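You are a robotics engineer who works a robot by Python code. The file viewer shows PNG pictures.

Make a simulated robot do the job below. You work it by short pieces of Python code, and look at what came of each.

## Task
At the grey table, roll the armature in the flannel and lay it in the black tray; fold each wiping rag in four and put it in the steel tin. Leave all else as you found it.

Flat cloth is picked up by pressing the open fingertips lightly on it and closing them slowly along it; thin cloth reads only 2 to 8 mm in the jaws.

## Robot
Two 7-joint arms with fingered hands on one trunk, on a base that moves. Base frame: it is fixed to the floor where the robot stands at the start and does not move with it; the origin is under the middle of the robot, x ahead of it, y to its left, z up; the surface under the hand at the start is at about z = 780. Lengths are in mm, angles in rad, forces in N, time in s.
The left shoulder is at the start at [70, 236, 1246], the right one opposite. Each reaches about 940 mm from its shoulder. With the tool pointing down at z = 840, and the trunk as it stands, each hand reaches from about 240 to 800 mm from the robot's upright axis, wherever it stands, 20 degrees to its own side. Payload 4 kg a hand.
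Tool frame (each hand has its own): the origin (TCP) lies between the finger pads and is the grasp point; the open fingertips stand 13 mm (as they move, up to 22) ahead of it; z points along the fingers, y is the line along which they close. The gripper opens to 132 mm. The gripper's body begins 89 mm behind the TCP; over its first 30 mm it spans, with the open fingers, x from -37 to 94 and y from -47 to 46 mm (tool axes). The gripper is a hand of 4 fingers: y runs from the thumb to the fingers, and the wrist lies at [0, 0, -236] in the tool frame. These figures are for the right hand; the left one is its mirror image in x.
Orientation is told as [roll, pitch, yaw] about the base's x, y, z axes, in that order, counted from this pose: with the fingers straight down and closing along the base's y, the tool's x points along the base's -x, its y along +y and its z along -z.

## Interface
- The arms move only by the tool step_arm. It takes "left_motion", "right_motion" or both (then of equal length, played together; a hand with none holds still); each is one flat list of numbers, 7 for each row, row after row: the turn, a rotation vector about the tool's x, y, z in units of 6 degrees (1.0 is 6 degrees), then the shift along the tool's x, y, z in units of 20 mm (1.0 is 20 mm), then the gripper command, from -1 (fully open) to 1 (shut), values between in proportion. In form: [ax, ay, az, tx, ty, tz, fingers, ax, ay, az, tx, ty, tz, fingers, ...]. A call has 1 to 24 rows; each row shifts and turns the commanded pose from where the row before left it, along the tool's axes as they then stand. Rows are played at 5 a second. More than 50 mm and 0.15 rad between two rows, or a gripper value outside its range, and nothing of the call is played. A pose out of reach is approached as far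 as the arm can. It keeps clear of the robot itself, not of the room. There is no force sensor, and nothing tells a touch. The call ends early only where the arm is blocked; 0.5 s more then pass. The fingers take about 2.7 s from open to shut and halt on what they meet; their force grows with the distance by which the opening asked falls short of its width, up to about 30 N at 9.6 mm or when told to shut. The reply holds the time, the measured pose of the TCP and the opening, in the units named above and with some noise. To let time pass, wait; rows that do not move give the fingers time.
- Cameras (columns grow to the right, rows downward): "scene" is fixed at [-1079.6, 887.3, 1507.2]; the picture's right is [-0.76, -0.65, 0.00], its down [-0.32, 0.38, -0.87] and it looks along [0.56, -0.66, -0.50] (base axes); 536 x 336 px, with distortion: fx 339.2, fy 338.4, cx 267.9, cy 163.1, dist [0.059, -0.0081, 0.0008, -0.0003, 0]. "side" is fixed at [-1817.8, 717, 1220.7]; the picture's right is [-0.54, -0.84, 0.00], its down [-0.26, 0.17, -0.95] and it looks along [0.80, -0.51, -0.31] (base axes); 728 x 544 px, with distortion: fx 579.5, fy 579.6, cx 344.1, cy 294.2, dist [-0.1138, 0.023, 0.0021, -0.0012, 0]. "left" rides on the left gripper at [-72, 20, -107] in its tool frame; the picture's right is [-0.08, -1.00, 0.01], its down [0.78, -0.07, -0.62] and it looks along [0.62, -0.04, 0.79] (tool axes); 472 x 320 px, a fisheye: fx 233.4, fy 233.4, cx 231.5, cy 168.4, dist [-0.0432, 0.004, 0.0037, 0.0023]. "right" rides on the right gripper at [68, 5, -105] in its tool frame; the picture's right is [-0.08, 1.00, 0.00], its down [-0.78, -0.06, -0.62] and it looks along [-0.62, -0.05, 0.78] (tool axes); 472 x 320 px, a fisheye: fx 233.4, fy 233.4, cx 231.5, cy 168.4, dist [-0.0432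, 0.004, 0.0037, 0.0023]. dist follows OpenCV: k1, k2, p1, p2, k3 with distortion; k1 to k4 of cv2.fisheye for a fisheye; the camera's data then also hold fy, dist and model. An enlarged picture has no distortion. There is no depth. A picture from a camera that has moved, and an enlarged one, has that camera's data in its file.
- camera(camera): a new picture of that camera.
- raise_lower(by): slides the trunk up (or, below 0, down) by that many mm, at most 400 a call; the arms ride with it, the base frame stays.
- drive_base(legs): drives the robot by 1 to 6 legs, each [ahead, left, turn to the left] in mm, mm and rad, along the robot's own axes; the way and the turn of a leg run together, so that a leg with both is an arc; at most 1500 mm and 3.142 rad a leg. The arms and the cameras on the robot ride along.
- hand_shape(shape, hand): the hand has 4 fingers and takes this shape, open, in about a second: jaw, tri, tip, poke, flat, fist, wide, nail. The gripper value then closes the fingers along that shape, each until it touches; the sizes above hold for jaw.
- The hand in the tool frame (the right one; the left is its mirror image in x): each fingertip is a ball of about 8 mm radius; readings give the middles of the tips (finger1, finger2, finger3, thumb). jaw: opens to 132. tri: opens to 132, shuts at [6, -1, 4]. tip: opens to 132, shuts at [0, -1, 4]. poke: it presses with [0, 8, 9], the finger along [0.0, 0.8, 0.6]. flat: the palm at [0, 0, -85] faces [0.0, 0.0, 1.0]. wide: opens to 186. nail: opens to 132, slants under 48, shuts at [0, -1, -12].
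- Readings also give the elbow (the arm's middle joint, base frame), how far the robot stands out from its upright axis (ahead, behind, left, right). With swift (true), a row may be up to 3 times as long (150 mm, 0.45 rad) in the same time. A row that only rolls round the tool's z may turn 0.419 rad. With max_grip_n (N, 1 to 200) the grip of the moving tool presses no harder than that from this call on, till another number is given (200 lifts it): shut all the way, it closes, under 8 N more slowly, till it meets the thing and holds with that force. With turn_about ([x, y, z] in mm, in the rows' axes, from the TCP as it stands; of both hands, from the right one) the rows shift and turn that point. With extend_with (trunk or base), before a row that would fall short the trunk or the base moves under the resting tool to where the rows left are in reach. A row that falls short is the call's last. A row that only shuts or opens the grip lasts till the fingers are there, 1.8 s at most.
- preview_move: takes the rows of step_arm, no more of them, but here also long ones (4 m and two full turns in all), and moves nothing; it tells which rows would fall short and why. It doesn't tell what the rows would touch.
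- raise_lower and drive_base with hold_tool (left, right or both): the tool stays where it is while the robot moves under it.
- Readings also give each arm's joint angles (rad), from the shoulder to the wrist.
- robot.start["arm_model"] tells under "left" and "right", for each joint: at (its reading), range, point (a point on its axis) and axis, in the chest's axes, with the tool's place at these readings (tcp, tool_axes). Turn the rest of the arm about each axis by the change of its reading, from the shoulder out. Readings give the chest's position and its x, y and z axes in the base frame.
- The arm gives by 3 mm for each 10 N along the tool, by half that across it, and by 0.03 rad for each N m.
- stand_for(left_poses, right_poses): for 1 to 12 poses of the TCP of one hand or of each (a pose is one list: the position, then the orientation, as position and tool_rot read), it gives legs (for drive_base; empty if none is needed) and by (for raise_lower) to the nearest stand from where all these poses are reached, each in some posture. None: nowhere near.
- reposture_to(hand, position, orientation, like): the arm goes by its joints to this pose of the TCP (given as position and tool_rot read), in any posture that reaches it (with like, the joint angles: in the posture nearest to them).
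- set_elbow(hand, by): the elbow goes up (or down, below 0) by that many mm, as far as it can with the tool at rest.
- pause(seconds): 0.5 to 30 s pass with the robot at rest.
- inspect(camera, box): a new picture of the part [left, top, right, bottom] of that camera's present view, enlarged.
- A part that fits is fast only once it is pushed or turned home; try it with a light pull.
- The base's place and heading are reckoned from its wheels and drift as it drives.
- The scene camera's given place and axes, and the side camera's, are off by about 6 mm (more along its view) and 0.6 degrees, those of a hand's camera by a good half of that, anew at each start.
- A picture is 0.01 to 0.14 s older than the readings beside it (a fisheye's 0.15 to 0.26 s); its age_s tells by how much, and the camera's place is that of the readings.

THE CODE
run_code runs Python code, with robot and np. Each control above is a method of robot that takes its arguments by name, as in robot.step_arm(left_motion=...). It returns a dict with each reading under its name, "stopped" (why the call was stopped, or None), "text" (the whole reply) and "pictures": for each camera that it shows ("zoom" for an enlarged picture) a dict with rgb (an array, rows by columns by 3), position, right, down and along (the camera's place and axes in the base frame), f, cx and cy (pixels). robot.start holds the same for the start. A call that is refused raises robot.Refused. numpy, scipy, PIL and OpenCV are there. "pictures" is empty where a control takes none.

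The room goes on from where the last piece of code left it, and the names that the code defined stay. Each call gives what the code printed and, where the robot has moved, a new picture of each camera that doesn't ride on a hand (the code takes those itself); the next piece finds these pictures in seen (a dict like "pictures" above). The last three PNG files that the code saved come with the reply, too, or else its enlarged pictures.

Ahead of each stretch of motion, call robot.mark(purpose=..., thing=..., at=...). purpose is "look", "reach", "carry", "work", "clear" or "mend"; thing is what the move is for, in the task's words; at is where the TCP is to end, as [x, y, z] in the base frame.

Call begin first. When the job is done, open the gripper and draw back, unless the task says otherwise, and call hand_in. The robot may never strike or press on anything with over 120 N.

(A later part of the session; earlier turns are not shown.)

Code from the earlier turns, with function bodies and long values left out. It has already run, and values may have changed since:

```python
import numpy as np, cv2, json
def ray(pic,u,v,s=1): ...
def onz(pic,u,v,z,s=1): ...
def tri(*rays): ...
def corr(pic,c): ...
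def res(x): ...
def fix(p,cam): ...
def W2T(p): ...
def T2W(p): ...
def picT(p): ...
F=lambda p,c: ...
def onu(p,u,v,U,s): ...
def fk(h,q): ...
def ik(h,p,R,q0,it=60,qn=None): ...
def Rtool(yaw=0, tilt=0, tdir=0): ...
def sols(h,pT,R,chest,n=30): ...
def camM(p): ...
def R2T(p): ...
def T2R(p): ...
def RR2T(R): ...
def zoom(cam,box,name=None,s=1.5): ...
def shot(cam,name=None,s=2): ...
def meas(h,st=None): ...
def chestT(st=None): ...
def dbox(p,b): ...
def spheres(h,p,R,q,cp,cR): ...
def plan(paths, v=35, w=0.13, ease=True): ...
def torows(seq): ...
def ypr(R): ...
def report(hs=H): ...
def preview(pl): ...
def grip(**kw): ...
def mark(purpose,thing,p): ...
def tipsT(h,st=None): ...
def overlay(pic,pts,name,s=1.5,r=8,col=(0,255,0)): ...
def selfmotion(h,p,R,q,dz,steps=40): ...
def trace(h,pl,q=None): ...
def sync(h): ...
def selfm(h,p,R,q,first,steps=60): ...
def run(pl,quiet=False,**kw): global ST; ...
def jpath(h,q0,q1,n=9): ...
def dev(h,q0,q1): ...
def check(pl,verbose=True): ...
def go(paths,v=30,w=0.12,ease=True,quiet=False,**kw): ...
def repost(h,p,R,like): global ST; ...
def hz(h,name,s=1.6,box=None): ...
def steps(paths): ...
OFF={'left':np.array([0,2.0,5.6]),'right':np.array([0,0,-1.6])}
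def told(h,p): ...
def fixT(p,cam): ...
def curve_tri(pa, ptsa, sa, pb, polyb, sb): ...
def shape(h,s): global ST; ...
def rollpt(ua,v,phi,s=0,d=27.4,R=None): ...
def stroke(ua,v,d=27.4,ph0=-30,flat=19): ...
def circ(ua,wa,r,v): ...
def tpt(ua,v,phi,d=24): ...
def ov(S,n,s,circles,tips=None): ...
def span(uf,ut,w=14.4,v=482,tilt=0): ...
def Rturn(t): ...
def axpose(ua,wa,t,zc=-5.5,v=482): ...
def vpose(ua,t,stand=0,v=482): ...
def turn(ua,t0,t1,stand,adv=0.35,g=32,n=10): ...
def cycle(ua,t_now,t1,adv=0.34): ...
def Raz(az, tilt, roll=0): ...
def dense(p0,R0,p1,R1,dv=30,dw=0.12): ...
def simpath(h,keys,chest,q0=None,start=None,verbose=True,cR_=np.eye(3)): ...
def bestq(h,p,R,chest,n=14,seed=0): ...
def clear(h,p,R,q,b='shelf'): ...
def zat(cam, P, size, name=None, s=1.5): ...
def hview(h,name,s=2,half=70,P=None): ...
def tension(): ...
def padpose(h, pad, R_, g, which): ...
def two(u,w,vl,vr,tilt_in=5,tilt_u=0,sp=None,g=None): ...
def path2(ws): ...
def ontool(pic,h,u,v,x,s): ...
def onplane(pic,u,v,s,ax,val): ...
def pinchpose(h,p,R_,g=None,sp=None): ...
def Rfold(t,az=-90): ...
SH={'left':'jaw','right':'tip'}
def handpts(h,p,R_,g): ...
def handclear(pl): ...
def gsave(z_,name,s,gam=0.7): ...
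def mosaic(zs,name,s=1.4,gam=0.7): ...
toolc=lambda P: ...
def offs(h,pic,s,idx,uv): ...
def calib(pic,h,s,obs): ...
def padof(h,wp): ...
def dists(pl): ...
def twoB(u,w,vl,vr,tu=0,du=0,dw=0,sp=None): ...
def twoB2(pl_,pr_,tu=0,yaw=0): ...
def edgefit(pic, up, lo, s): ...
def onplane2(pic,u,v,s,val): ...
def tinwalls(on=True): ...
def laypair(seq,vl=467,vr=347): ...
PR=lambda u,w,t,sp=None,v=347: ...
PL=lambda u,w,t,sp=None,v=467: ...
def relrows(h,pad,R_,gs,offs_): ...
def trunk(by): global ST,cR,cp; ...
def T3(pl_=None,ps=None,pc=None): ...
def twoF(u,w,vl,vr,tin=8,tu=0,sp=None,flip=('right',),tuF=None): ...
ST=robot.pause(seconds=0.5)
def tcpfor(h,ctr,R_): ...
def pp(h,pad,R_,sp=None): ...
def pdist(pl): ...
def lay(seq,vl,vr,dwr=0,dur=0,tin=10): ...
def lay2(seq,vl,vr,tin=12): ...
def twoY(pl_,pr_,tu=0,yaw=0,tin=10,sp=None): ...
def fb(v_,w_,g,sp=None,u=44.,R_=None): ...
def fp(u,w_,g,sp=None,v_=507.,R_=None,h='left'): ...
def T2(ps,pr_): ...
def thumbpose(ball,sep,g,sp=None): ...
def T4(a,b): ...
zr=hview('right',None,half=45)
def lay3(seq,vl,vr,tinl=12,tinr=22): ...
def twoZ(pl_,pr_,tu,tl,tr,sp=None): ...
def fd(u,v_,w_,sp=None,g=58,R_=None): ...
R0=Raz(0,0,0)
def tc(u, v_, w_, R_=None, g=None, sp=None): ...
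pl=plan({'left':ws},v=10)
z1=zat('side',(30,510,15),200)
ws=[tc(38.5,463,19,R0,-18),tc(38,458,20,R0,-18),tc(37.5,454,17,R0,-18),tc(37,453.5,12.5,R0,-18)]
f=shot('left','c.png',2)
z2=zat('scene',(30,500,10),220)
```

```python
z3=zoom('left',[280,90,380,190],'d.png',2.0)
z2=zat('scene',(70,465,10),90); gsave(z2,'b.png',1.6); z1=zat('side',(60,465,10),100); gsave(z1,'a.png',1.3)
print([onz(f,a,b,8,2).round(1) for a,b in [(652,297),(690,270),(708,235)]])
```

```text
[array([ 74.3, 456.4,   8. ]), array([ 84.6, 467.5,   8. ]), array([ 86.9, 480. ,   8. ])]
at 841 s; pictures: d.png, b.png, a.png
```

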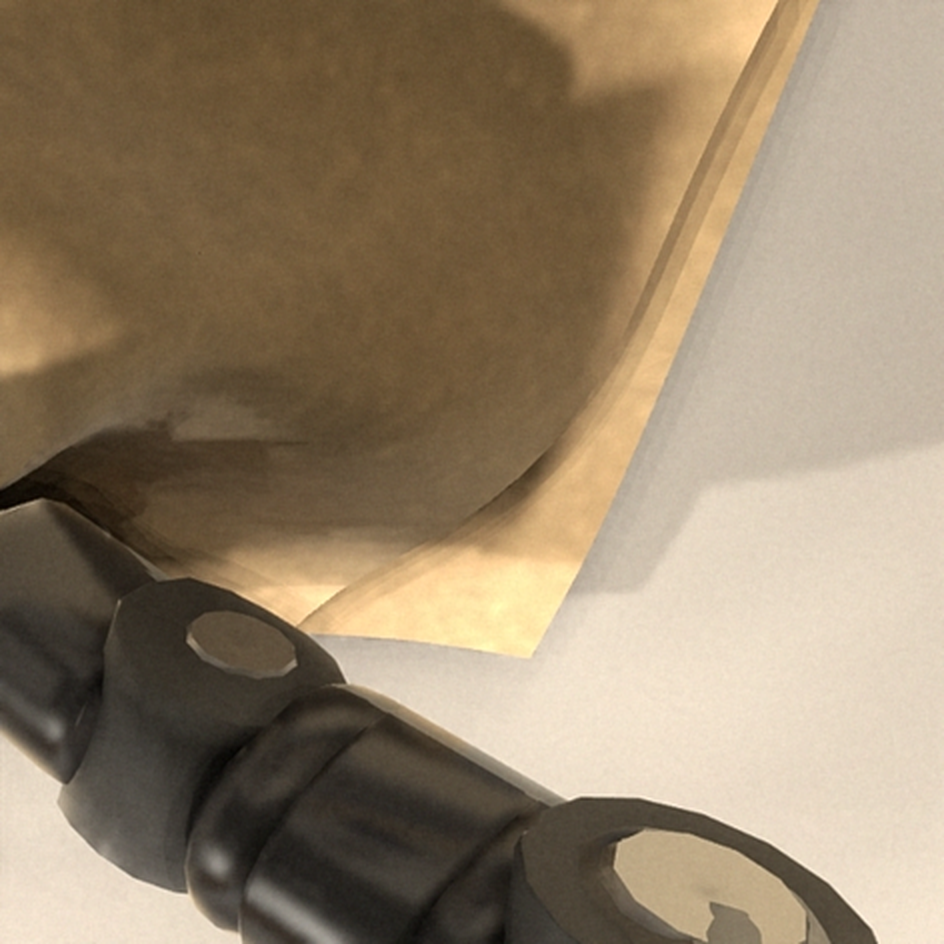

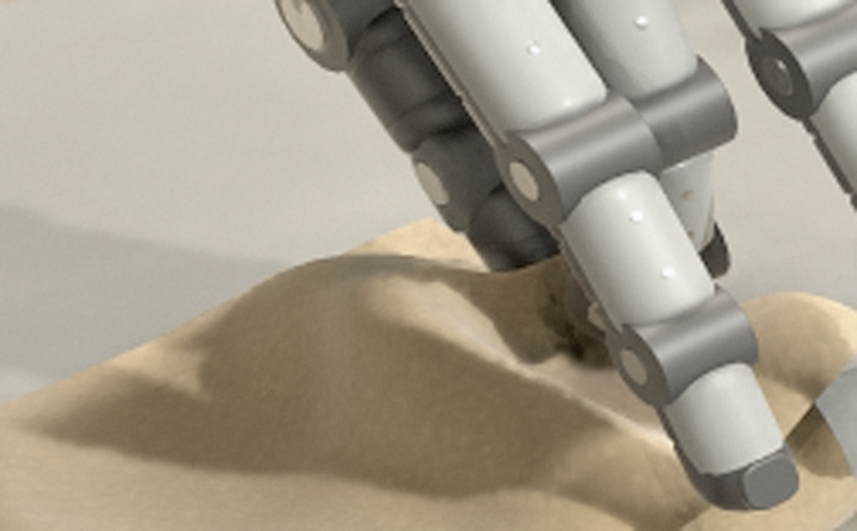

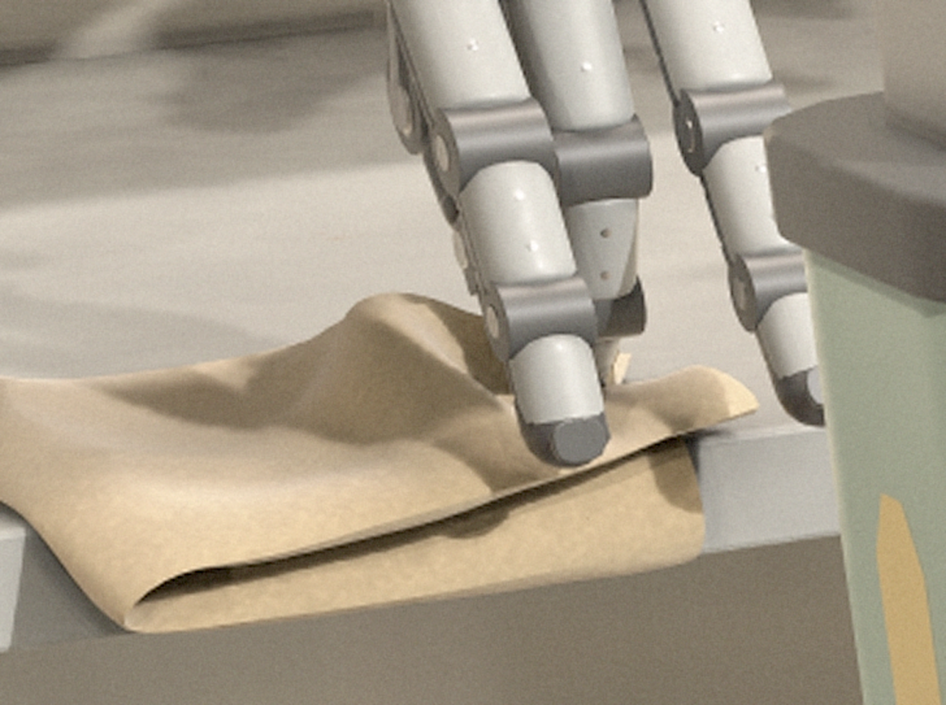

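```python
mark('mend','top flap of the tan rag',tc(38,453.5,11)[0])
ws=[tc(37,453.5,11,R0,2),tc(37.3,453.5,10.5,R0,10),tc(37.6,453.5,10.5,R0,18),tc(38,453.5,10.5,R0,26),tc(38,453.5,10.5,R0,34),tc(38,453.5,10.5,R0,38),tc(38,453.5,10.5,R0,38)]
run(steps({'left':[r[:3] for r in ws]}),max_grip_n=8)
print(tipsT('left')-OFF['left'])
f=shot('left','c.png',2); z2=zat('scene',(30,500,10),220); gsave(z2,'b.png',1.6)
```

```text
left at [ 38.  455.9  20.4] err [-2.2 -0.9 -3.7] rot err 0.006 grip 31.5 q [1.545, 0.129, -1.951, 1.564, -1.187, -0.03, -0.138]
t 843.9
[[-57.9  476.99  21.68]
 [ 22.41 454.15  13.27]
 [-56.8  431.59  19.34]
 [ 61.01 453.88  12.85]]
at 844 s; pictures: scene, side, c.png, b.png
```

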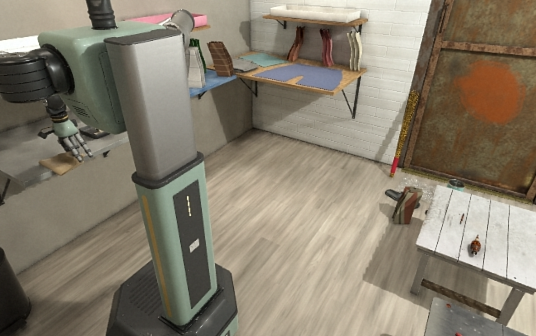

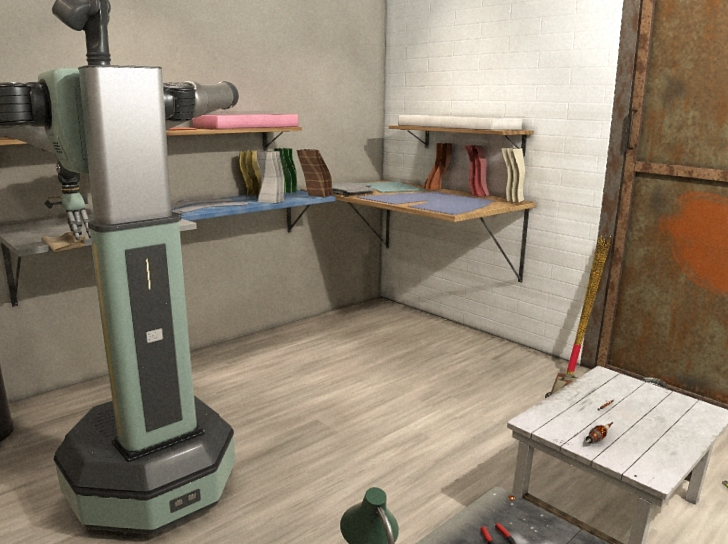

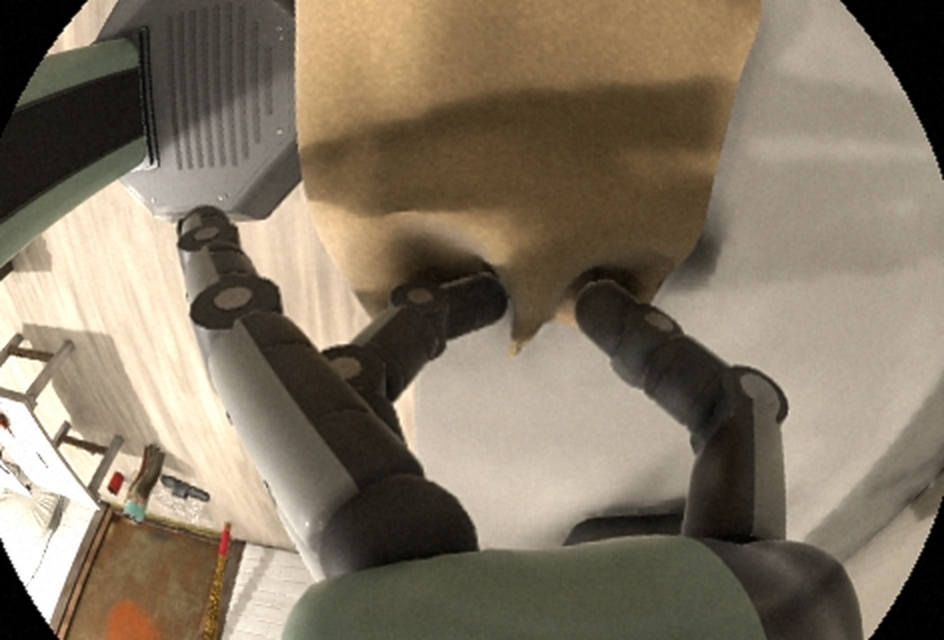

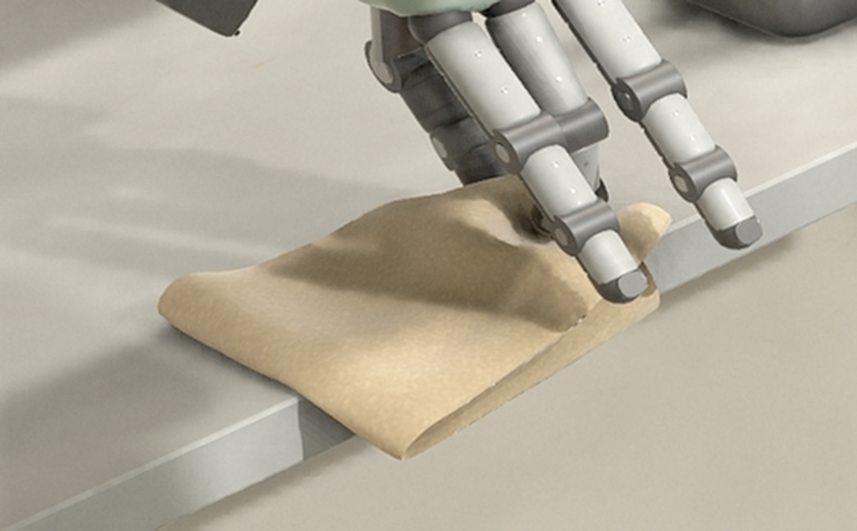

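```python
mark('clear','tan rag',tc(30,460,55)[0])
pl=plan({'left':[tc(38,453.5,24,R0,42,8),tc(30,458,58,R0,56,14)]},v=12); ok=check(pl); run(pl)
f=shot('left','c.png',2); z2=zat('scene',(30,500,10),220); gsave(z2,'b.png',1.6); z1=zat('side',(30,500,10),200); gsave(z1,'a.png',1.3)
```

```text
left rows 6 ikerr 0.001 {} q [ 1.62  0.18 -1.89  1.66 -1.25  0.03 -0.09] min margin 0.21 (J5)
left at [ 30.3 459.5  67.7] err [-1.9 -1.8 -3.9] rot err 0.007 grip 54.0 q [1.642, 0.159, -1.927, 1.676, -1.222, 0.028, -0.065]
t 845.8
at 846 s; pictures: scene, side, c.png, b.png, a.png
```

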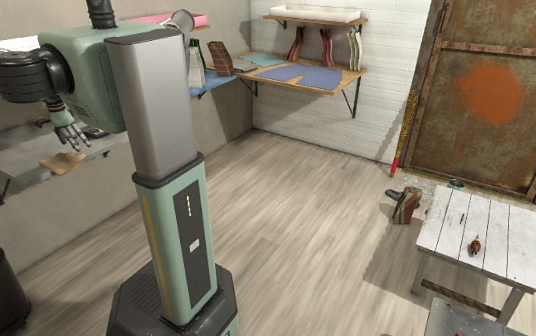

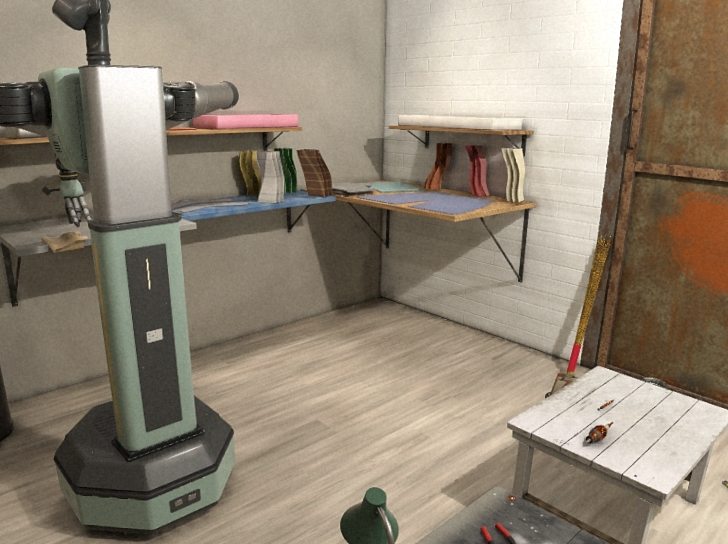

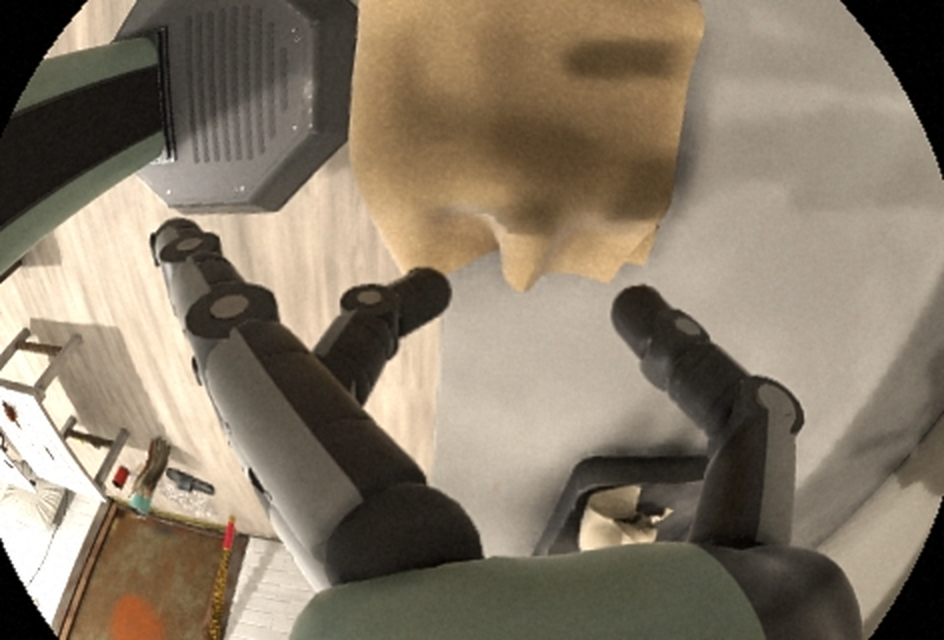

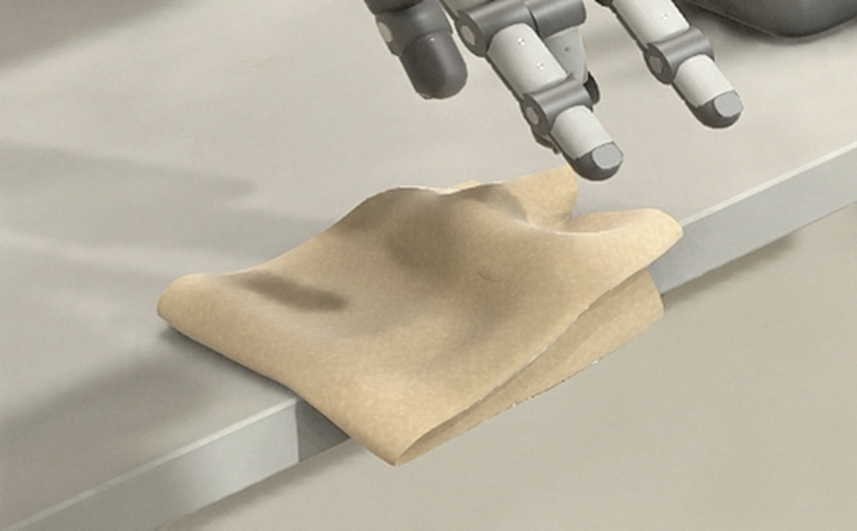

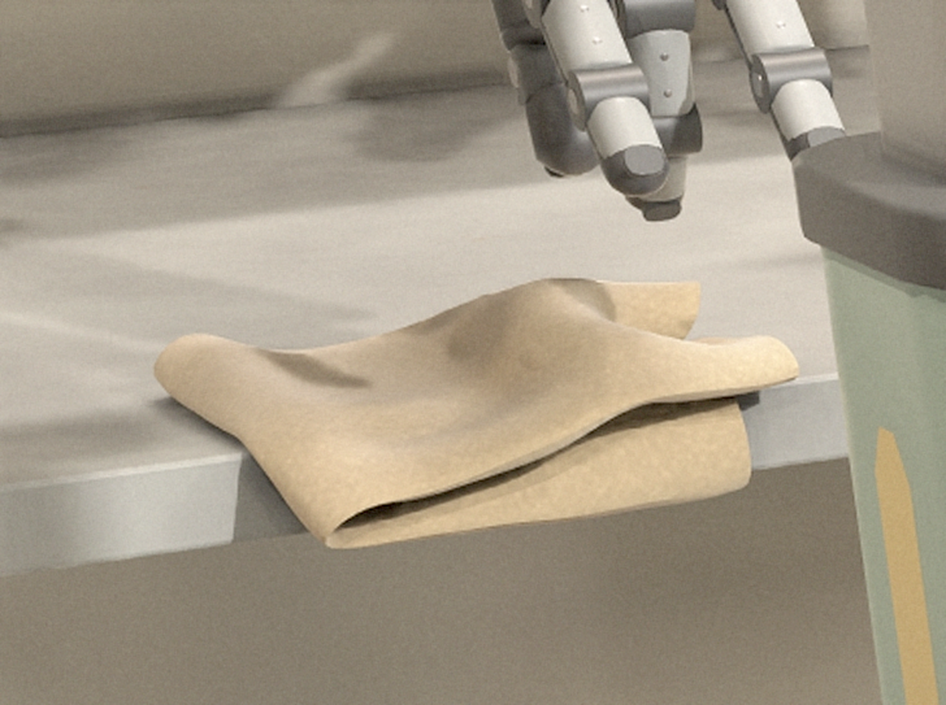

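```python
print('crease near',tri(ray(z1,328,544,1.3),ray(z2,395,464,1.6)),'crease far',tri(ray(z1,154,368,1.3),ray(z2,157,310,1.6)))
print('lower near',tri(ray(z1,748,478,1.3),ray(z2,662,312,1.6)),'flap near',tri(ray(z1,799,373,1.3),ray(z2,682,231,1.6)))
print('ridge tip',tri(ray(z1,699,283,1.3),ray(z2,572,167,1.6),ray(f,523,291,2)))
print('flap far',onz(f,610,281,4,2).round(1),'lower far',onz(f,645,264,2.5,2).round(1))
z3=hview('left','d.png',2.0,100,P=(30,480,0))
```

```text
crease near (array([-37.56, 559.6 , -18.78]), [0.6, 0.6]) crease far (array([ 78.87, 568.05,   9.3 ]), [0.5, 0.5])
lower near (array([-17.29, 448.51, -21.43]), [0.2, 0.2]) flap near (array([-16.05, 431.76,   4.61]), [0.3, 0.3])
ridge tip (array([ 31.11, 440.57,  22.1 ]), [1.1, 1.1, 0.6])
flap far [ 71.3 438.7   4. ] lower far [ 85.8 447.9   2.5]
at 846 s; pictures: d.png
```

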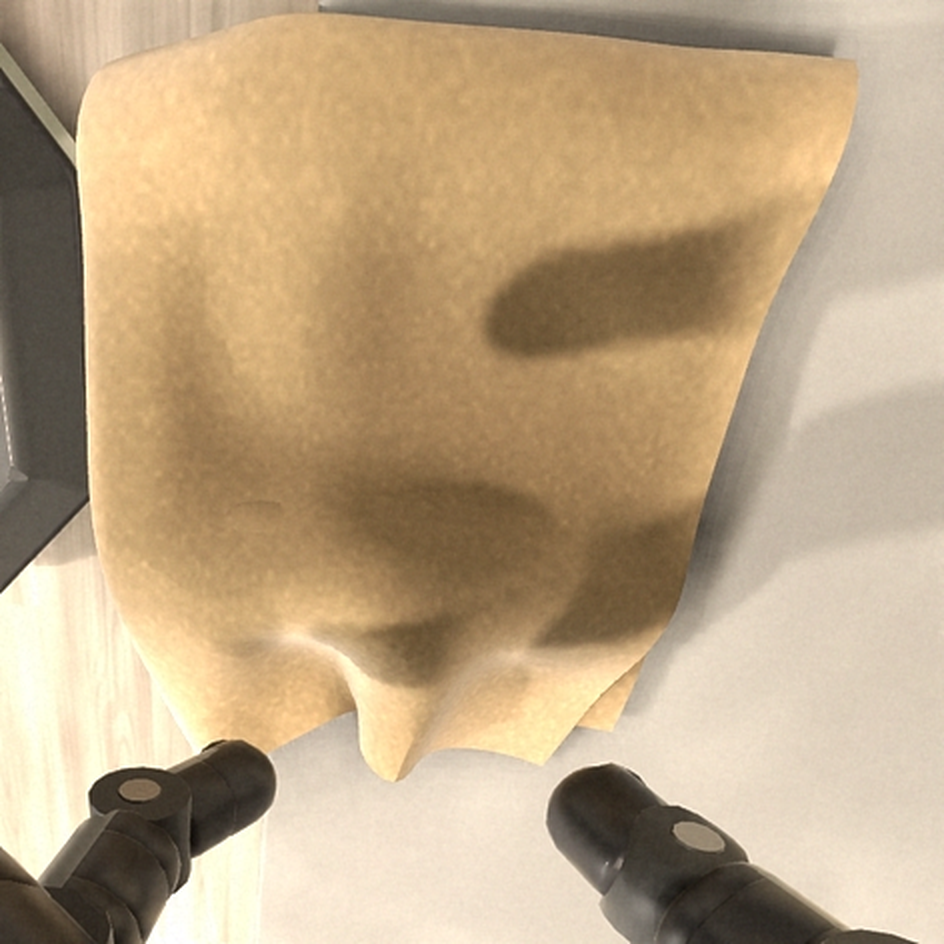

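```python
print('flap front'); _=curve_tri(z1,[(400,503),(470,484),(540,458),(600,425),(640,404),(720,392)],1.3,z3,[(76,150),(84,300),(87,450),(97,545),(120,615),(160,685),(197,745)],2.0)
print('lower front'); _=curve_tri(z1,[(400,543),(480,530),(560,520),(640,507),(720,494)],1.3,z2,[(395,464),(460,432),(520,400),(580,368),(640,335),(662,315)],1.6)
for a,b in [(400,543),(480,530),(560,520),(640,507),(720,494)]:
    o,d=ray(z1,a,b,1.3); print([(o+d*(uu-o[0])/d[0]).round(1) for uu in (-18,-26,-34)])
```

```text
flap front
(400, 503) [-36.4 540.4 -10.7] [0.2, 0.2]
(470, 484) [-36.3 522.8  -8.4] [0.1, 0.1]
(540, 458) [-36.5 505.   -4.1] [0.1, 0.1]
(600, 425) [-35.2 488.5   2.2] [0.1, 0.1]
(640, 404) [-33.  477.3   5.8] [0.1, 0.1]
(720, 392) [-24.4 454.6   4.3] [0.0, 0.0]
lower front
(400, 543) [-31.7 540.4 -22.2] [0.2, 0.2]
(480, 530) [-29.8 520.4 -22.3] [0.0, 0.0]
(560, 520) [-25.5 499.5 -23.7] [0.1, 0.1]
(640, 507) [-22.8 478.7 -24.1] [0.2, 0.2]
(720, 494) [-18.4 456.8 -24.6] [0.1, 0.1]
[array([-18. , 537.3, -25.4]), array([-26. , 539.2, -23.6]), array([-34. , 541.1, -21.8])]
[array([-18. , 517.5, -25. ]), array([-26. , 519.5, -23.2]), array([-34. , 521.4, -21.4])]
[array([-18. , 497.5, -25.4]), array([-26. , 499.6, -23.6]), array([-34. , 501.6, -21.8])]
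[array([-18. , 477.2, -25. ]), array([-26. , 479.3, -23.2]), array([-34. , 481.5, -21.4])]
[array([-18. , 456.6, -24.6]), array([-26. , 458.8, -22.8]), array([-34., 461., -21.])]
at 846 s; pictures: none, as the robot has not moved
```

```python
RP=Raz(-7,63,0); V=504.
mark('reach','folded tan rag',fp(-9,-48,68,v_=V)[0])
pl=plan({'left':[((-12,482,76),Raz(-4,20,0),66,20),((-52,500,54),Raz(-7,44,0),80,20)]},v=20,w=0.13); ok=check(pl); handclear(pl); print(ok)
if ok:
    run(pl); shape('left','jaw'); SH['left']='jaw'
    pl=plan({'left':[fp(-66,-40,90,20,v_=V),fp(-37,-53,78,14,v_=V),fp(-9,-48,68,9,v_=V)]},v=18,w=0.12); ok=check(pl); handclear(pl); print(ok)
    if ok:
        run(pl); print(tipsT('left')-OFF['left'])
        f=shot('left','c.png',2); z1=zat('side',(-10,500,-5),180); gsave(z1,'a.png',1.3)
```

```text
left rows 8 ikerr 0.031 {} q [ 1.72 -0.35 -2.45  2.27 -1.45 -0.91  1.15] min margin 0.02 (J5)
hand-hand (110, 0, (19, 11)) {}
False
at 846 s; pictures: none, as the robot has not moved
```

```python
cp,cR=chestT()
tail=[('f1',)+fp(-66,-40,90,v_=V)[:2],('f2',)+fp(-37,-53,78,v_=V)[:2],('f3',)+fp(-9,-48,68,v_=V)[:2],('grip',)+fp(-16.5,3,0,v_=V)[:2]]
for keys in ([('a',(-12,482,76),Raz(-4,20,0)),('b',(-52,500,54),Raz(-7,44,0))],
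             [('a',(-5,485,80),Raz(-35,18,0)),('b',(-48,500,52),Raz(-24,44,0))],
             [('a',(10,500,76),Raz(-25,28,0)),('b',(-40,505,54),Raz(-20,52,0))]):
    simpath('left',keys+tail,cp); print()
```

```text
a        e0.000 mg 0.22 J5  [ 1.68  0.19 -2.    2.1  -1.24 -0.45  0.25] elbow [-30. 730. 491.]
b        e0.059 mg 0.02 J5  [ 1.67 -0.22 -2.4   2.27 -1.45 -0.96  1.01] elbow [-41. 596. 478.]
f1       e0.246 mg 0.02 J5  [ 1.41 -0.09 -2.51  2.02 -1.45 -1.4   0.85] elbow [-39. 643. 388.]
f2       e0.000 mg 0.18 J6  [ 1.05  0.27 -2.15  1.97 -1.17 -1.83  0.08] elbow [-87. 758. 282.]
f3       e0.000 mg 0.26 J5  [ 1.13  0.22 -2.19  1.93 -1.21 -1.75  0.17] elbow [-72. 744. 302.]
grip     e0.000 mg 0.17 J6  [ 1.04  0.32 -2.08  2.04 -1.18 -1.84  0.01] elbow [-90. 776. 284.]

a        e0.000 mg 0.39 J4  [ 1.7   0.38 -2.03  2.13 -1.   -0.38 -0.53] elbow [-44. 795. 497.]
b        e0.001 mg 0.16 J4  [ 1.58  0.33 -2.38  2.35 -0.57 -1.27 -0.45] elbow [-40. 783. 447.]
f1       e0.000 mg 0.14 J3  [ 1.24  0.18 -2.42  2.11 -0.48 -1.84 -0.33] elbow [-56. 735. 332.]
f2       e0.000 mg 0.10 J3  [ 1.27  0.14 -2.47  2.03 -0.49 -1.75 -0.26] elbow [-51. 722. 342.]
f3       e0.000 mg 0.09 J3  [ 1.32  0.14 -2.47  1.99 -0.5  -1.67 -0.24] elbow [-45. 720. 358.]
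grip     e0.000 mg 0.14 J3  [ 1.3   0.19 -2.42  2.09 -0.5  -1.75 -0.3 ] elbow [-49. 739. 352.]

a        e0.000 mg 0.31 J4  [ 1.67  0.43 -2.08  2.2  -0.95 -0.65 -0.38] elbow [-48. 811. 484.]
b        e0.001 mg 0.08 J3  [ 1.57  0.2  -2.48  2.33 -0.56 -1.48 -0.27] elbow [-32. 743. 442.]
f1       e0.001 mg 0.14 J3  [ 1.24  0.18 -2.43  2.11 -0.47 -1.84 -0.33] elbow [-56. 734. 333.]
f2       e0.000 mg 0.10 J3  [ 1.28  0.14 -2.47  2.03 -0.48 -1.74 -0.26] elbow [-51. 722. 343.]
f3       e0.000 mg 0.09 J3  [ 1.32  0.13 -2.48  1.99 -0.49 -1.67 -0.24] elbow [-45. 719. 359.]
grip     e0.000 mg 0.14 J3  [ 1.3   0.19 -2.43  2.09 -0.49 -1.75 -0.31] elbow [-49. 738. 353.]
at 846 s; pictures: none, as the robot has not moved
```

```python
mark('reach','folded tan rag',fp(-9,-48,68,v_=V)[0])
pl=plan({'left':[((-5,485,78),Raz(-30,18,0),66,20),((-50,500,54),Raz(-24,44,0),80,20)]},v=20,w=0.13); ok=check(pl); handclear(pl); print(ok)
if ok:
    run(pl); shape('left','jaw'); SH['left']='jaw'
    pl=plan({'left':[fp(-66,-40,90,20,v_=V),fp(-37,-53,78,14,v_=V),fp(-9,-48,68,9,v_=V)]},v=18,w=0.12); ok=check(pl); handclear(pl); print(ok)
    if ok:
        run(pl); print(tipsT('left')-OFF['left'])
        f=shot('left','c.png',2); z1=zat('side',(-10,500,-5),180); gsave(z1,'a.png',1.3)
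```

```text
left rows 12 ikerr 0.001 {} q [ 1.56  0.34 -2.35  2.36 -0.64 -1.28 -0.41] min margin 0.15 (J4)
hand-hand (110, 0, (19, 11)) {}
True
left at [-51.7 499.4  50.2] err [-1.7 -0.6 -3.8] rot err 0.007 grip 78.3 q [1.501, 0.332, -2.286, 2.353, -0.806, -1.312, -0.302]
t 849.4
left jaw None [[-23.1, 74.9, 5.1], [0.2, 72.5, 5.0], [23.5, 77.5, 3.9], [0.0, -72.6, 6.0]]
left rows 12 ikerr 0.001 {} q [ 1.25  0.17 -2.36  1.96 -0.82 -1.69 -0.04] min margin 0.14 (J6)
hand-hand (181, 0, (15, 10)) {('left', 'table'): (np.float64(15.6), 12, 5)}
True
left at [  6.1 505.1  -6.2] err [-2.8  0.  -3. ] rot err 0.009 grip 66.6 q [1.239, 0.171, -2.363, 1.965, -0.777, -1.717, -0.082]
t 853.2
[[ -4.31 527.88 -50.06]
 [ -7.23 504.16 -50.43]
 [-10.02 482.55 -51.05]
 [ 29.28 500.22  25.69]]
at 853 s; pictures: scene, side, c.png, a.png
```

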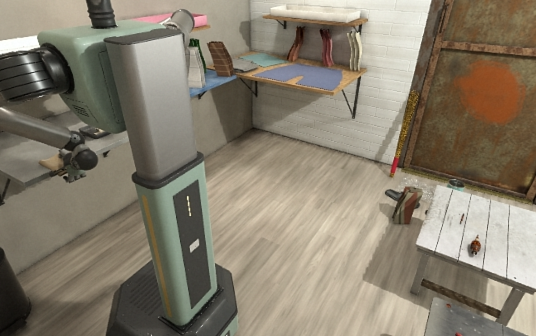

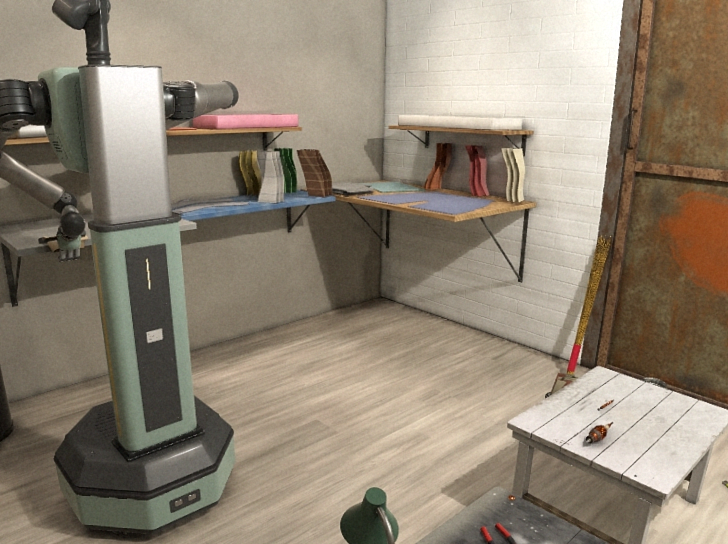

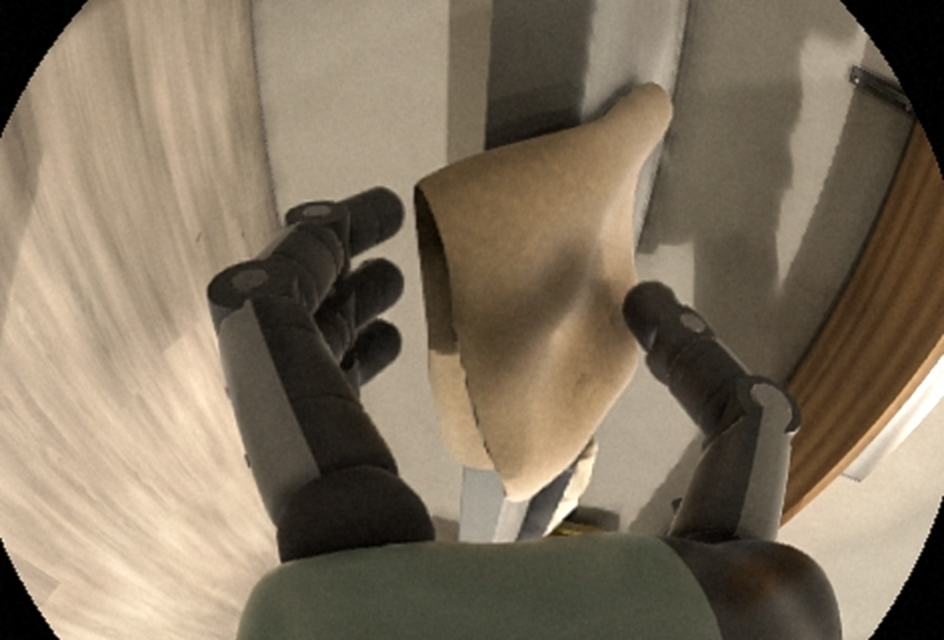

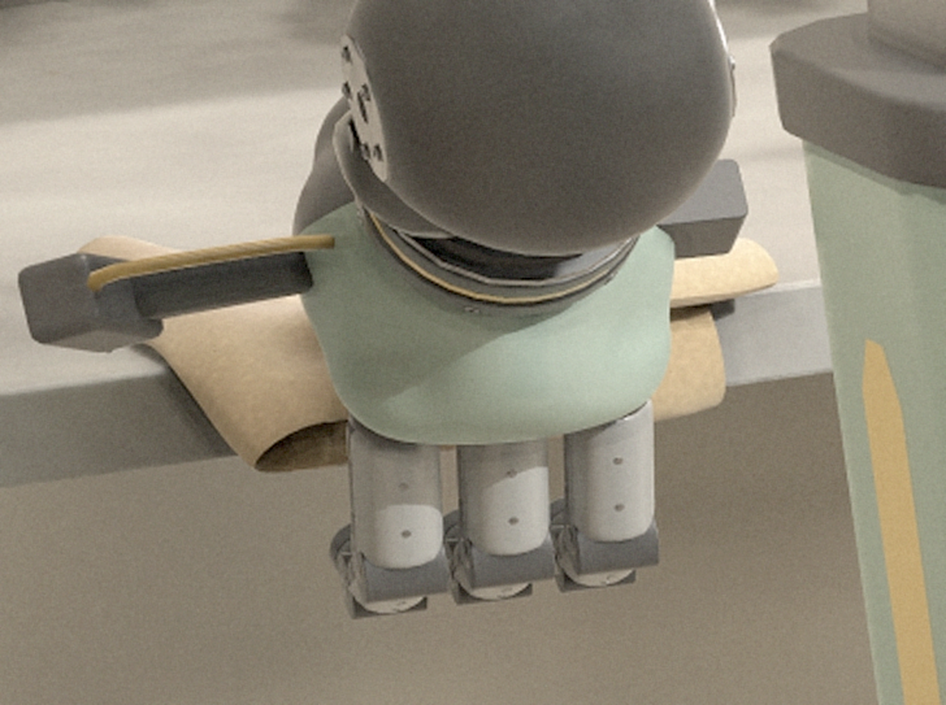

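```python
mark('reach','folded tan rag',fp(-16.5,3,0,v_=V)[0])
rows=[fp(-8,-33,56,v_=V),fp(-14,-23,46,v_=V),fp(-18,-12,35,v_=V),fp(-18.5,-2,24,v_=V)]
pl=steps({'left':[r[:3] for r in rows]}); handclear(pl); run(pl,max_grip_n=8)
print(tipsT('left')-OFF['left'])
f=shot('left','c.png',2)
```

```text
hand-hand (213, 1, (15, 10)) {('left', 'table'): (np.float64(-0.7), 2, 5)}
left at [-12.9 505.7  19.6] err [-2.4 -0.5 -3.6] rot err 0.008 grip 26.1 q [1.201, 0.257, -2.274, 2.073, -0.777, -1.794, -0.195]
t 854.6
[[-15.21 527.52  -6.56]
 [-17.5  503.63  -7.24]
 [-20.8  482.17  -7.14]
 [ -0.41 502.71  32.98]]
at 855 s; pictures: scene, side, c.png
```

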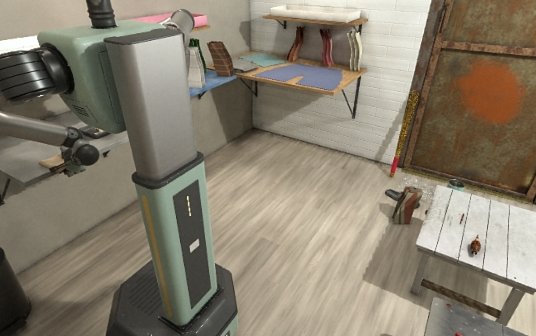

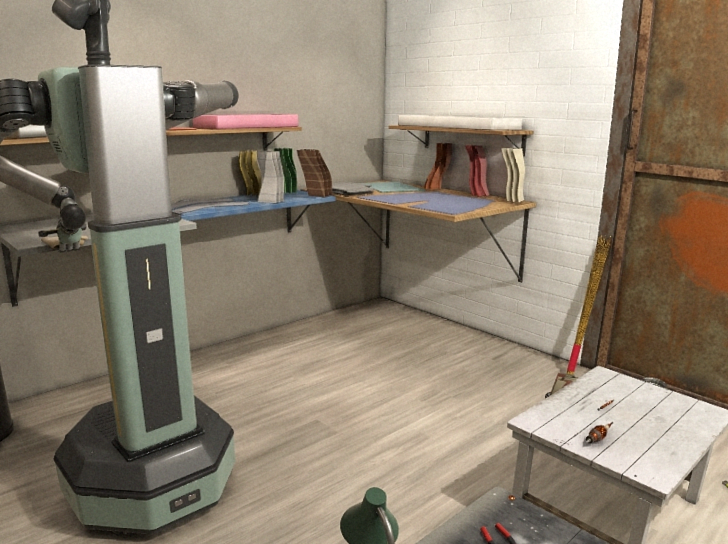

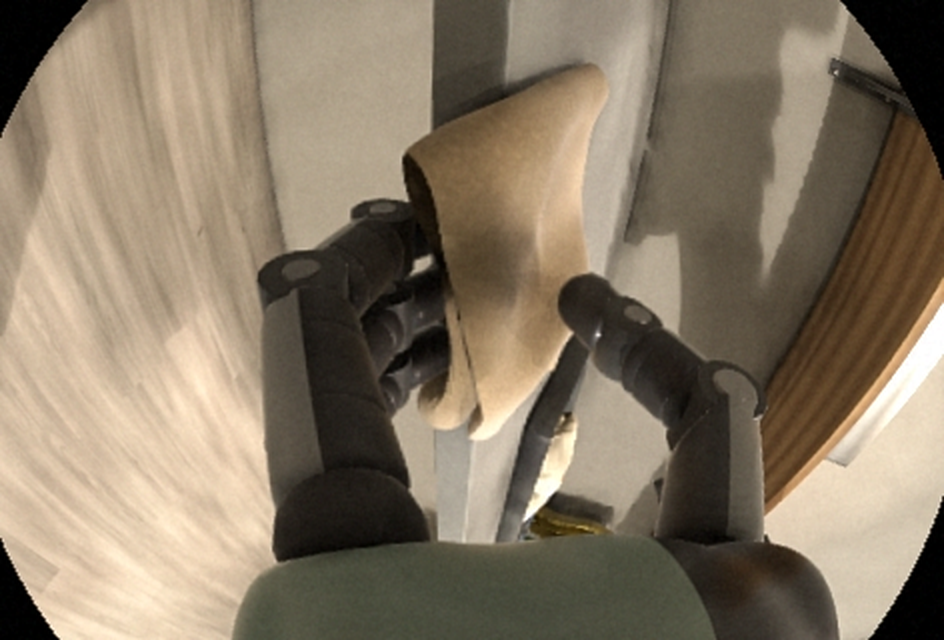

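```python
r0=fp(-16.5,3,0,v_=V)
rows=[fp(-17,2,12,v_=V)[:3],r0[:3]]+[(r0[0],RP,-18)]*3
run(steps({'left':rows}),max_grip_n=8)
print(tipsT('left')-OFF['left'])
f=shot('left','c.png',2)
# plan the place in the tin
cp,cR=chestT(); print(cp)
def layk(dv,az):
    L=[(414,430,505,59),(417,425,485,57),(394,438,476,52),(372,452,459,46),(353,463,438,40),(343,467,421,35),(340,468,412,33)]
    return [('l%d'%i,)+pinchpose('left',(u,v_+dv,w_),Raz(az,t,0))[:2] for i,(u,v_,w_,t) in enumerate(L)]
q=np.array(ST['left_joint angles'])
pre=[('a',)+pinchpose('left',(4,503,47),Raz(-9,59,0))[:2],('b',)+pinchpose('left',(42,497,102),Raz(-13,54,0))[:2],('c',)+pinchpose('left',(105,487,168),Raz(-20,50,0))[:2]]
r=simpath('left',pre,cp); q1=r[-1][-1]
tinwalls(True)
for dv,az,dc in [(-135,-25,0),(-135,-18,-130),(-135,-15,-160)]:
    print(dv,az,dc)
    up=[('u%d'%i,)+pinchpose('left',(u,v_+dv*k+dc*(1-k),w_),Raz(az,t,0))[:2] for i,(u,v_,w_,t,k) in enumerate([(150,484,390,55,0.3),(188,478,470,58,0.6),(255,472,535,60,0.9),(385,455,522,60,1)])]
    simpath('left',up+layk(dv,az),cp+[0,dc,130],q0=q1)
tinwalls(False)
```

```text
left at [-16.7 506.4  13.8] err [-2.7 -0.5 -3.7] rot err 0.008 grip 0.0 q [1.194, 0.244, -2.29, 2.061, -0.777, -1.801, -0.18]
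t 856.1
[[-10.57 526.55   2.38]
 [-15.5  504.31  -2.13]
 [-15.71 481.03   3.8 ]
 [ -7.82 503.07  15.33]]
[-441.81  458.58  466.4 ]
a        e0.000 mg 0.33 J4  [ 1.29  0.36 -2.18  2.18 -0.81 -1.64 -0.29] elbow [-61. 791. 358.]
b        e0.000 mg 0.25 J4  [ 1.27  0.56 -1.85  2.26 -0.88 -1.39 -0.57] elbow [-83. 852. 369.]
c        e0.000 mg 0.32 J4  [ 1.35  0.63 -1.58  2.19 -1.04 -1.   -0.69] elbow [-85. 872. 403.]
-135 -25 0
u0       e0.000 mg 0.40 J5  [ 1.48  0.56 -1.46  2.1  -1.07 -0.85 -0.75] elbow [-67. 851. 574.]
u1       e0.000 mg 0.31 J5  [ 1.6   0.41 -1.39  1.93 -1.16 -0.76 -0.71] elbow [-46. 803. 616.]
u2       e0.000 mg 0.40 J5  [ 1.69  0.26 -1.35  1.6  -1.07 -0.66 -0.89] elbow [-36. 751. 646.]
u3       e0.000 mg 0.41 J2  [ 1.69  0.01 -1.45  0.93 -0.76 -0.41 -1.29] elbow [-32. 665. 642.]
l0       e0.001 mg 0.22 J2  [ 1.68 -0.18 -1.48  0.57 -0.7  -0.27 -1.4 ] elbow [-43. 598. 638.]
l1       e0.001 mg 0.13 J2  [ 1.67 -0.27 -1.49  0.39 -0.7  -0.2  -1.45] elbow [-52. 568. 633.]
l2       e0.001 mg 0.21 J2  [ 1.68 -0.19 -1.46  0.55 -0.83 -0.26 -1.38] elbow [-44. 594. 639.]
l3       e0.000 mg 0.23 J2  [ 1.69 -0.17 -1.44  0.59 -0.95 -0.25 -1.35] elbow [-43. 601. 642.]
l4       e0.000 mg 0.21 J2  [ 1.69 -0.19 -1.43  0.55 -1.06 -0.23 -1.35] elbow [-44. 596. 643.]
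l5       e0.001 mg 0.10 J2  [ 1.71 -0.31 -1.46  0.32 -1.12 -0.13 -1.42] elbow [-58. 558. 646.]
l6       e0.001 mg 0.02 J2  [ 1.75 -0.38 -1.83  0.25 -1.08  0.21 -1.25] elbow [-69. 535. 645.]
-135 -18 -130
u0       e0.000 mg 0.24 J5  [ 1.49  0.59 -1.46  2.15 -1.22 -0.9  -0.54] elbow [-70. 728. 579.]
u1       e0.000 mg 0.20 J5  [ 1.61  0.56 -1.37  2.04 -1.26 -0.78 -0.58] elbow [-66. 719. 617.]
u2       e0.000 mg 0.30 J5  [ 1.68  0.5  -1.32  1.79 -1.16 -0.67 -0.8 ] elbow [-60. 702. 640.]
u3       e0.000 mg 0.63 J5  [ 1.65  0.31 -1.4   1.23 -0.84 -0.51 -1.22] elbow [-38. 639. 633.]
l0       e0.000 mg 0.58 J2  [ 1.65  0.18 -1.43  1.02 -0.78 -0.45 -1.29] elbow [-31. 594. 630.]
l1       e0.000 mg 0.55 J2  [ 1.63  0.14 -1.44  0.95 -0.78 -0.43 -1.31] elbow [-29. 581. 625.]
l2       e0.000 mg 0.55 J5  [ 1.64  0.18 -1.41  1.01 -0.91 -0.43 -1.25] elbow [-30. 592. 629.]
l3       e0.000 mg 0.42 J5  [ 1.65  0.19 -1.39  1.02 -1.04 -0.4  -1.21] elbow [-31. 597. 631.]
l4       e0.000 mg 0.32 J5  [ 1.65  0.18 -1.38  1.   -1.15 -0.36 -1.19] elbow [-31. 595. 631.]
l5       e0.000 mg 0.25 J5  [ 1.65  0.14 -1.38  0.92 -1.21 -0.31 -1.2 ] elbow [-30. 581. 633.]
l6       e0.000 mg 0.23 J5  [ 1.65  0.12 -1.39  0.88 -1.23 -0.29 -1.21] elbow [-30. 574. 632.]
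-135 -15 -160
u0       e0.000 mg 0.15 J5  [ 1.5   0.56 -1.46  2.15 -1.32 -0.92 -0.42] elbow [-66. 691. 581.]
u1       e0.000 mg 0.14 J5  [ 1.61  0.57 -1.37  2.06 -1.33 -0.8  -0.51] elbow [-68. 693. 618.]
u2       e0.000 mg 0.26 J5  [ 1.67  0.54 -1.31  1.82 -1.21 -0.69 -0.76] elbow [-66. 685. 639.]
u3       e0.000 mg 0.60 J5  [ 1.65  0.36 -1.38  1.28 -0.86 -0.55 -1.19] elbow [-42. 626. 630.]
l0       e0.000 mg 0.64 J2  [ 1.64  0.24 -1.41  1.07 -0.8  -0.5  -1.26] elbow [-33. 583. 628.]
l1       e0.000 mg 0.60 J2  [ 1.63  0.2  -1.42  1.01 -0.8  -0.48 -1.27] elbow [-31. 571. 623.]
l2       e0.000 mg 0.53 J5  [ 1.63  0.23 -1.39  1.06 -0.94 -0.47 -1.22] elbow [-32. 582. 626.]
l3       e0.000 mg 0.40 J5  [ 1.64  0.24 -1.37  1.07 -1.07 -0.44 -1.17] elbow [-33. 586. 628.]
l4       e0.000 mg 0.29 J5  [ 1.64  0.24 -1.36  1.05 -1.17 -0.39 -1.15] elbow [-33. 585. 628.]
l5       e0.000 mg 0.23 J5  [ 1.64  0.2  -1.36  0.98 -1.24 -0.35 -1.16] elbow [-31. 572. 629.]
l6       e0.000 mg 0.21 J5  [ 1.64  0.19 -1.37  0.94 -1.26 -0.33 -1.17] elbow [-31. 566. 629.]
at 857 s; pictures: scene, side, c.png
```

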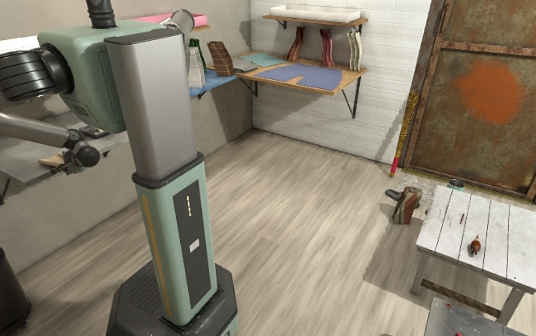

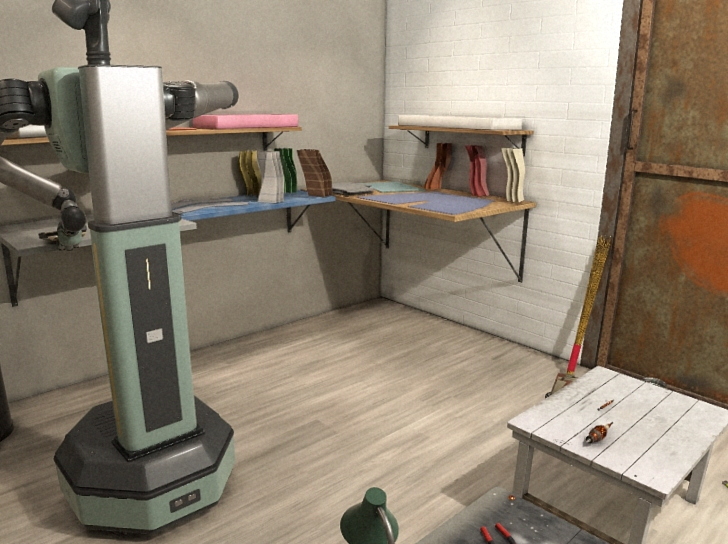

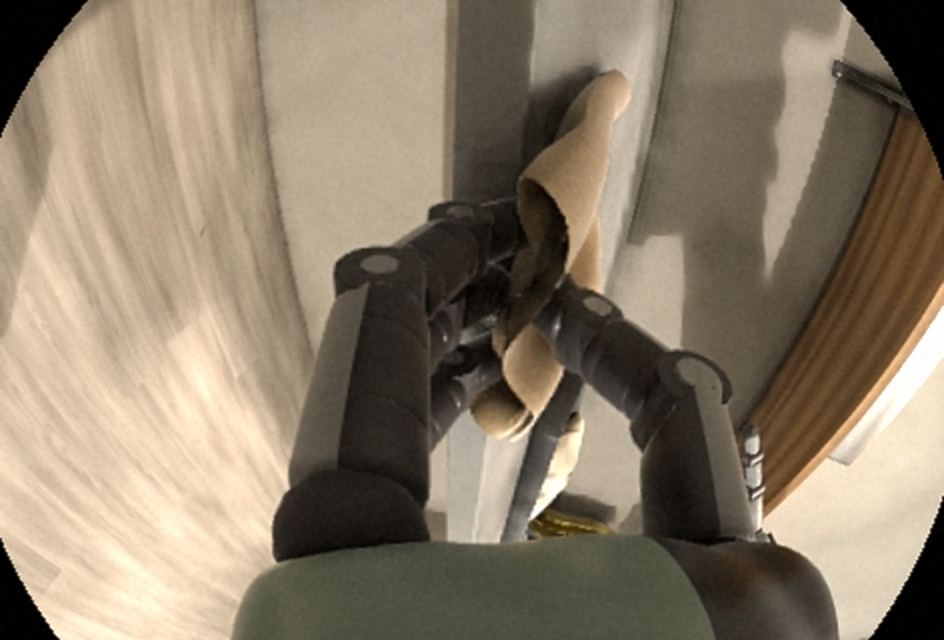

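```python
mark('carry','folded tan rag',pinchpose('left',(340,332,405),Raz(-19,33,0))[0])
ws=[pinchpose('left',(4,503,47),Raz(-9,59,0),-18,14),pinchpose('left',(42,497,102),Raz(-13,54,0),-18,20),pinchpose('left',(95,487,172),Raz(-18,50,0),-18,22)]
pl=plan({'left':ws},v=18); ok=check(pl); handclear(pl); print(ok)
if ok:
    run(pl,max_grip_n=8)
    f=shot('left','c.png',2); z1=zat('side',(100,487,110),260); gsave(z1,'a.png',1.3); z2=zat('scene',(100,487,110),260); gsave(z2,'b.png',1.5)
```

```text
left rows 12 ikerr 0.001 {} q [ 1.07  0.56 -1.23  2.2  -1.39 -1.11 -0.61] min margin 0.08 (J5)
hand-hand (134, 12, (10, 10)) {('left', 'table'): (np.float64(1.9), 0, 5)}
True
left at [ 91.1 489.5 176. ] err [-3.  -1.5 -3.3] rot err 0.005 grip 0.0 q [1.054, 0.536, -1.22, 2.213, -1.456, -1.138, -0.559]
t 860.3
at 861 s; pictures: scene, side, c.png, a.png, b.png
```

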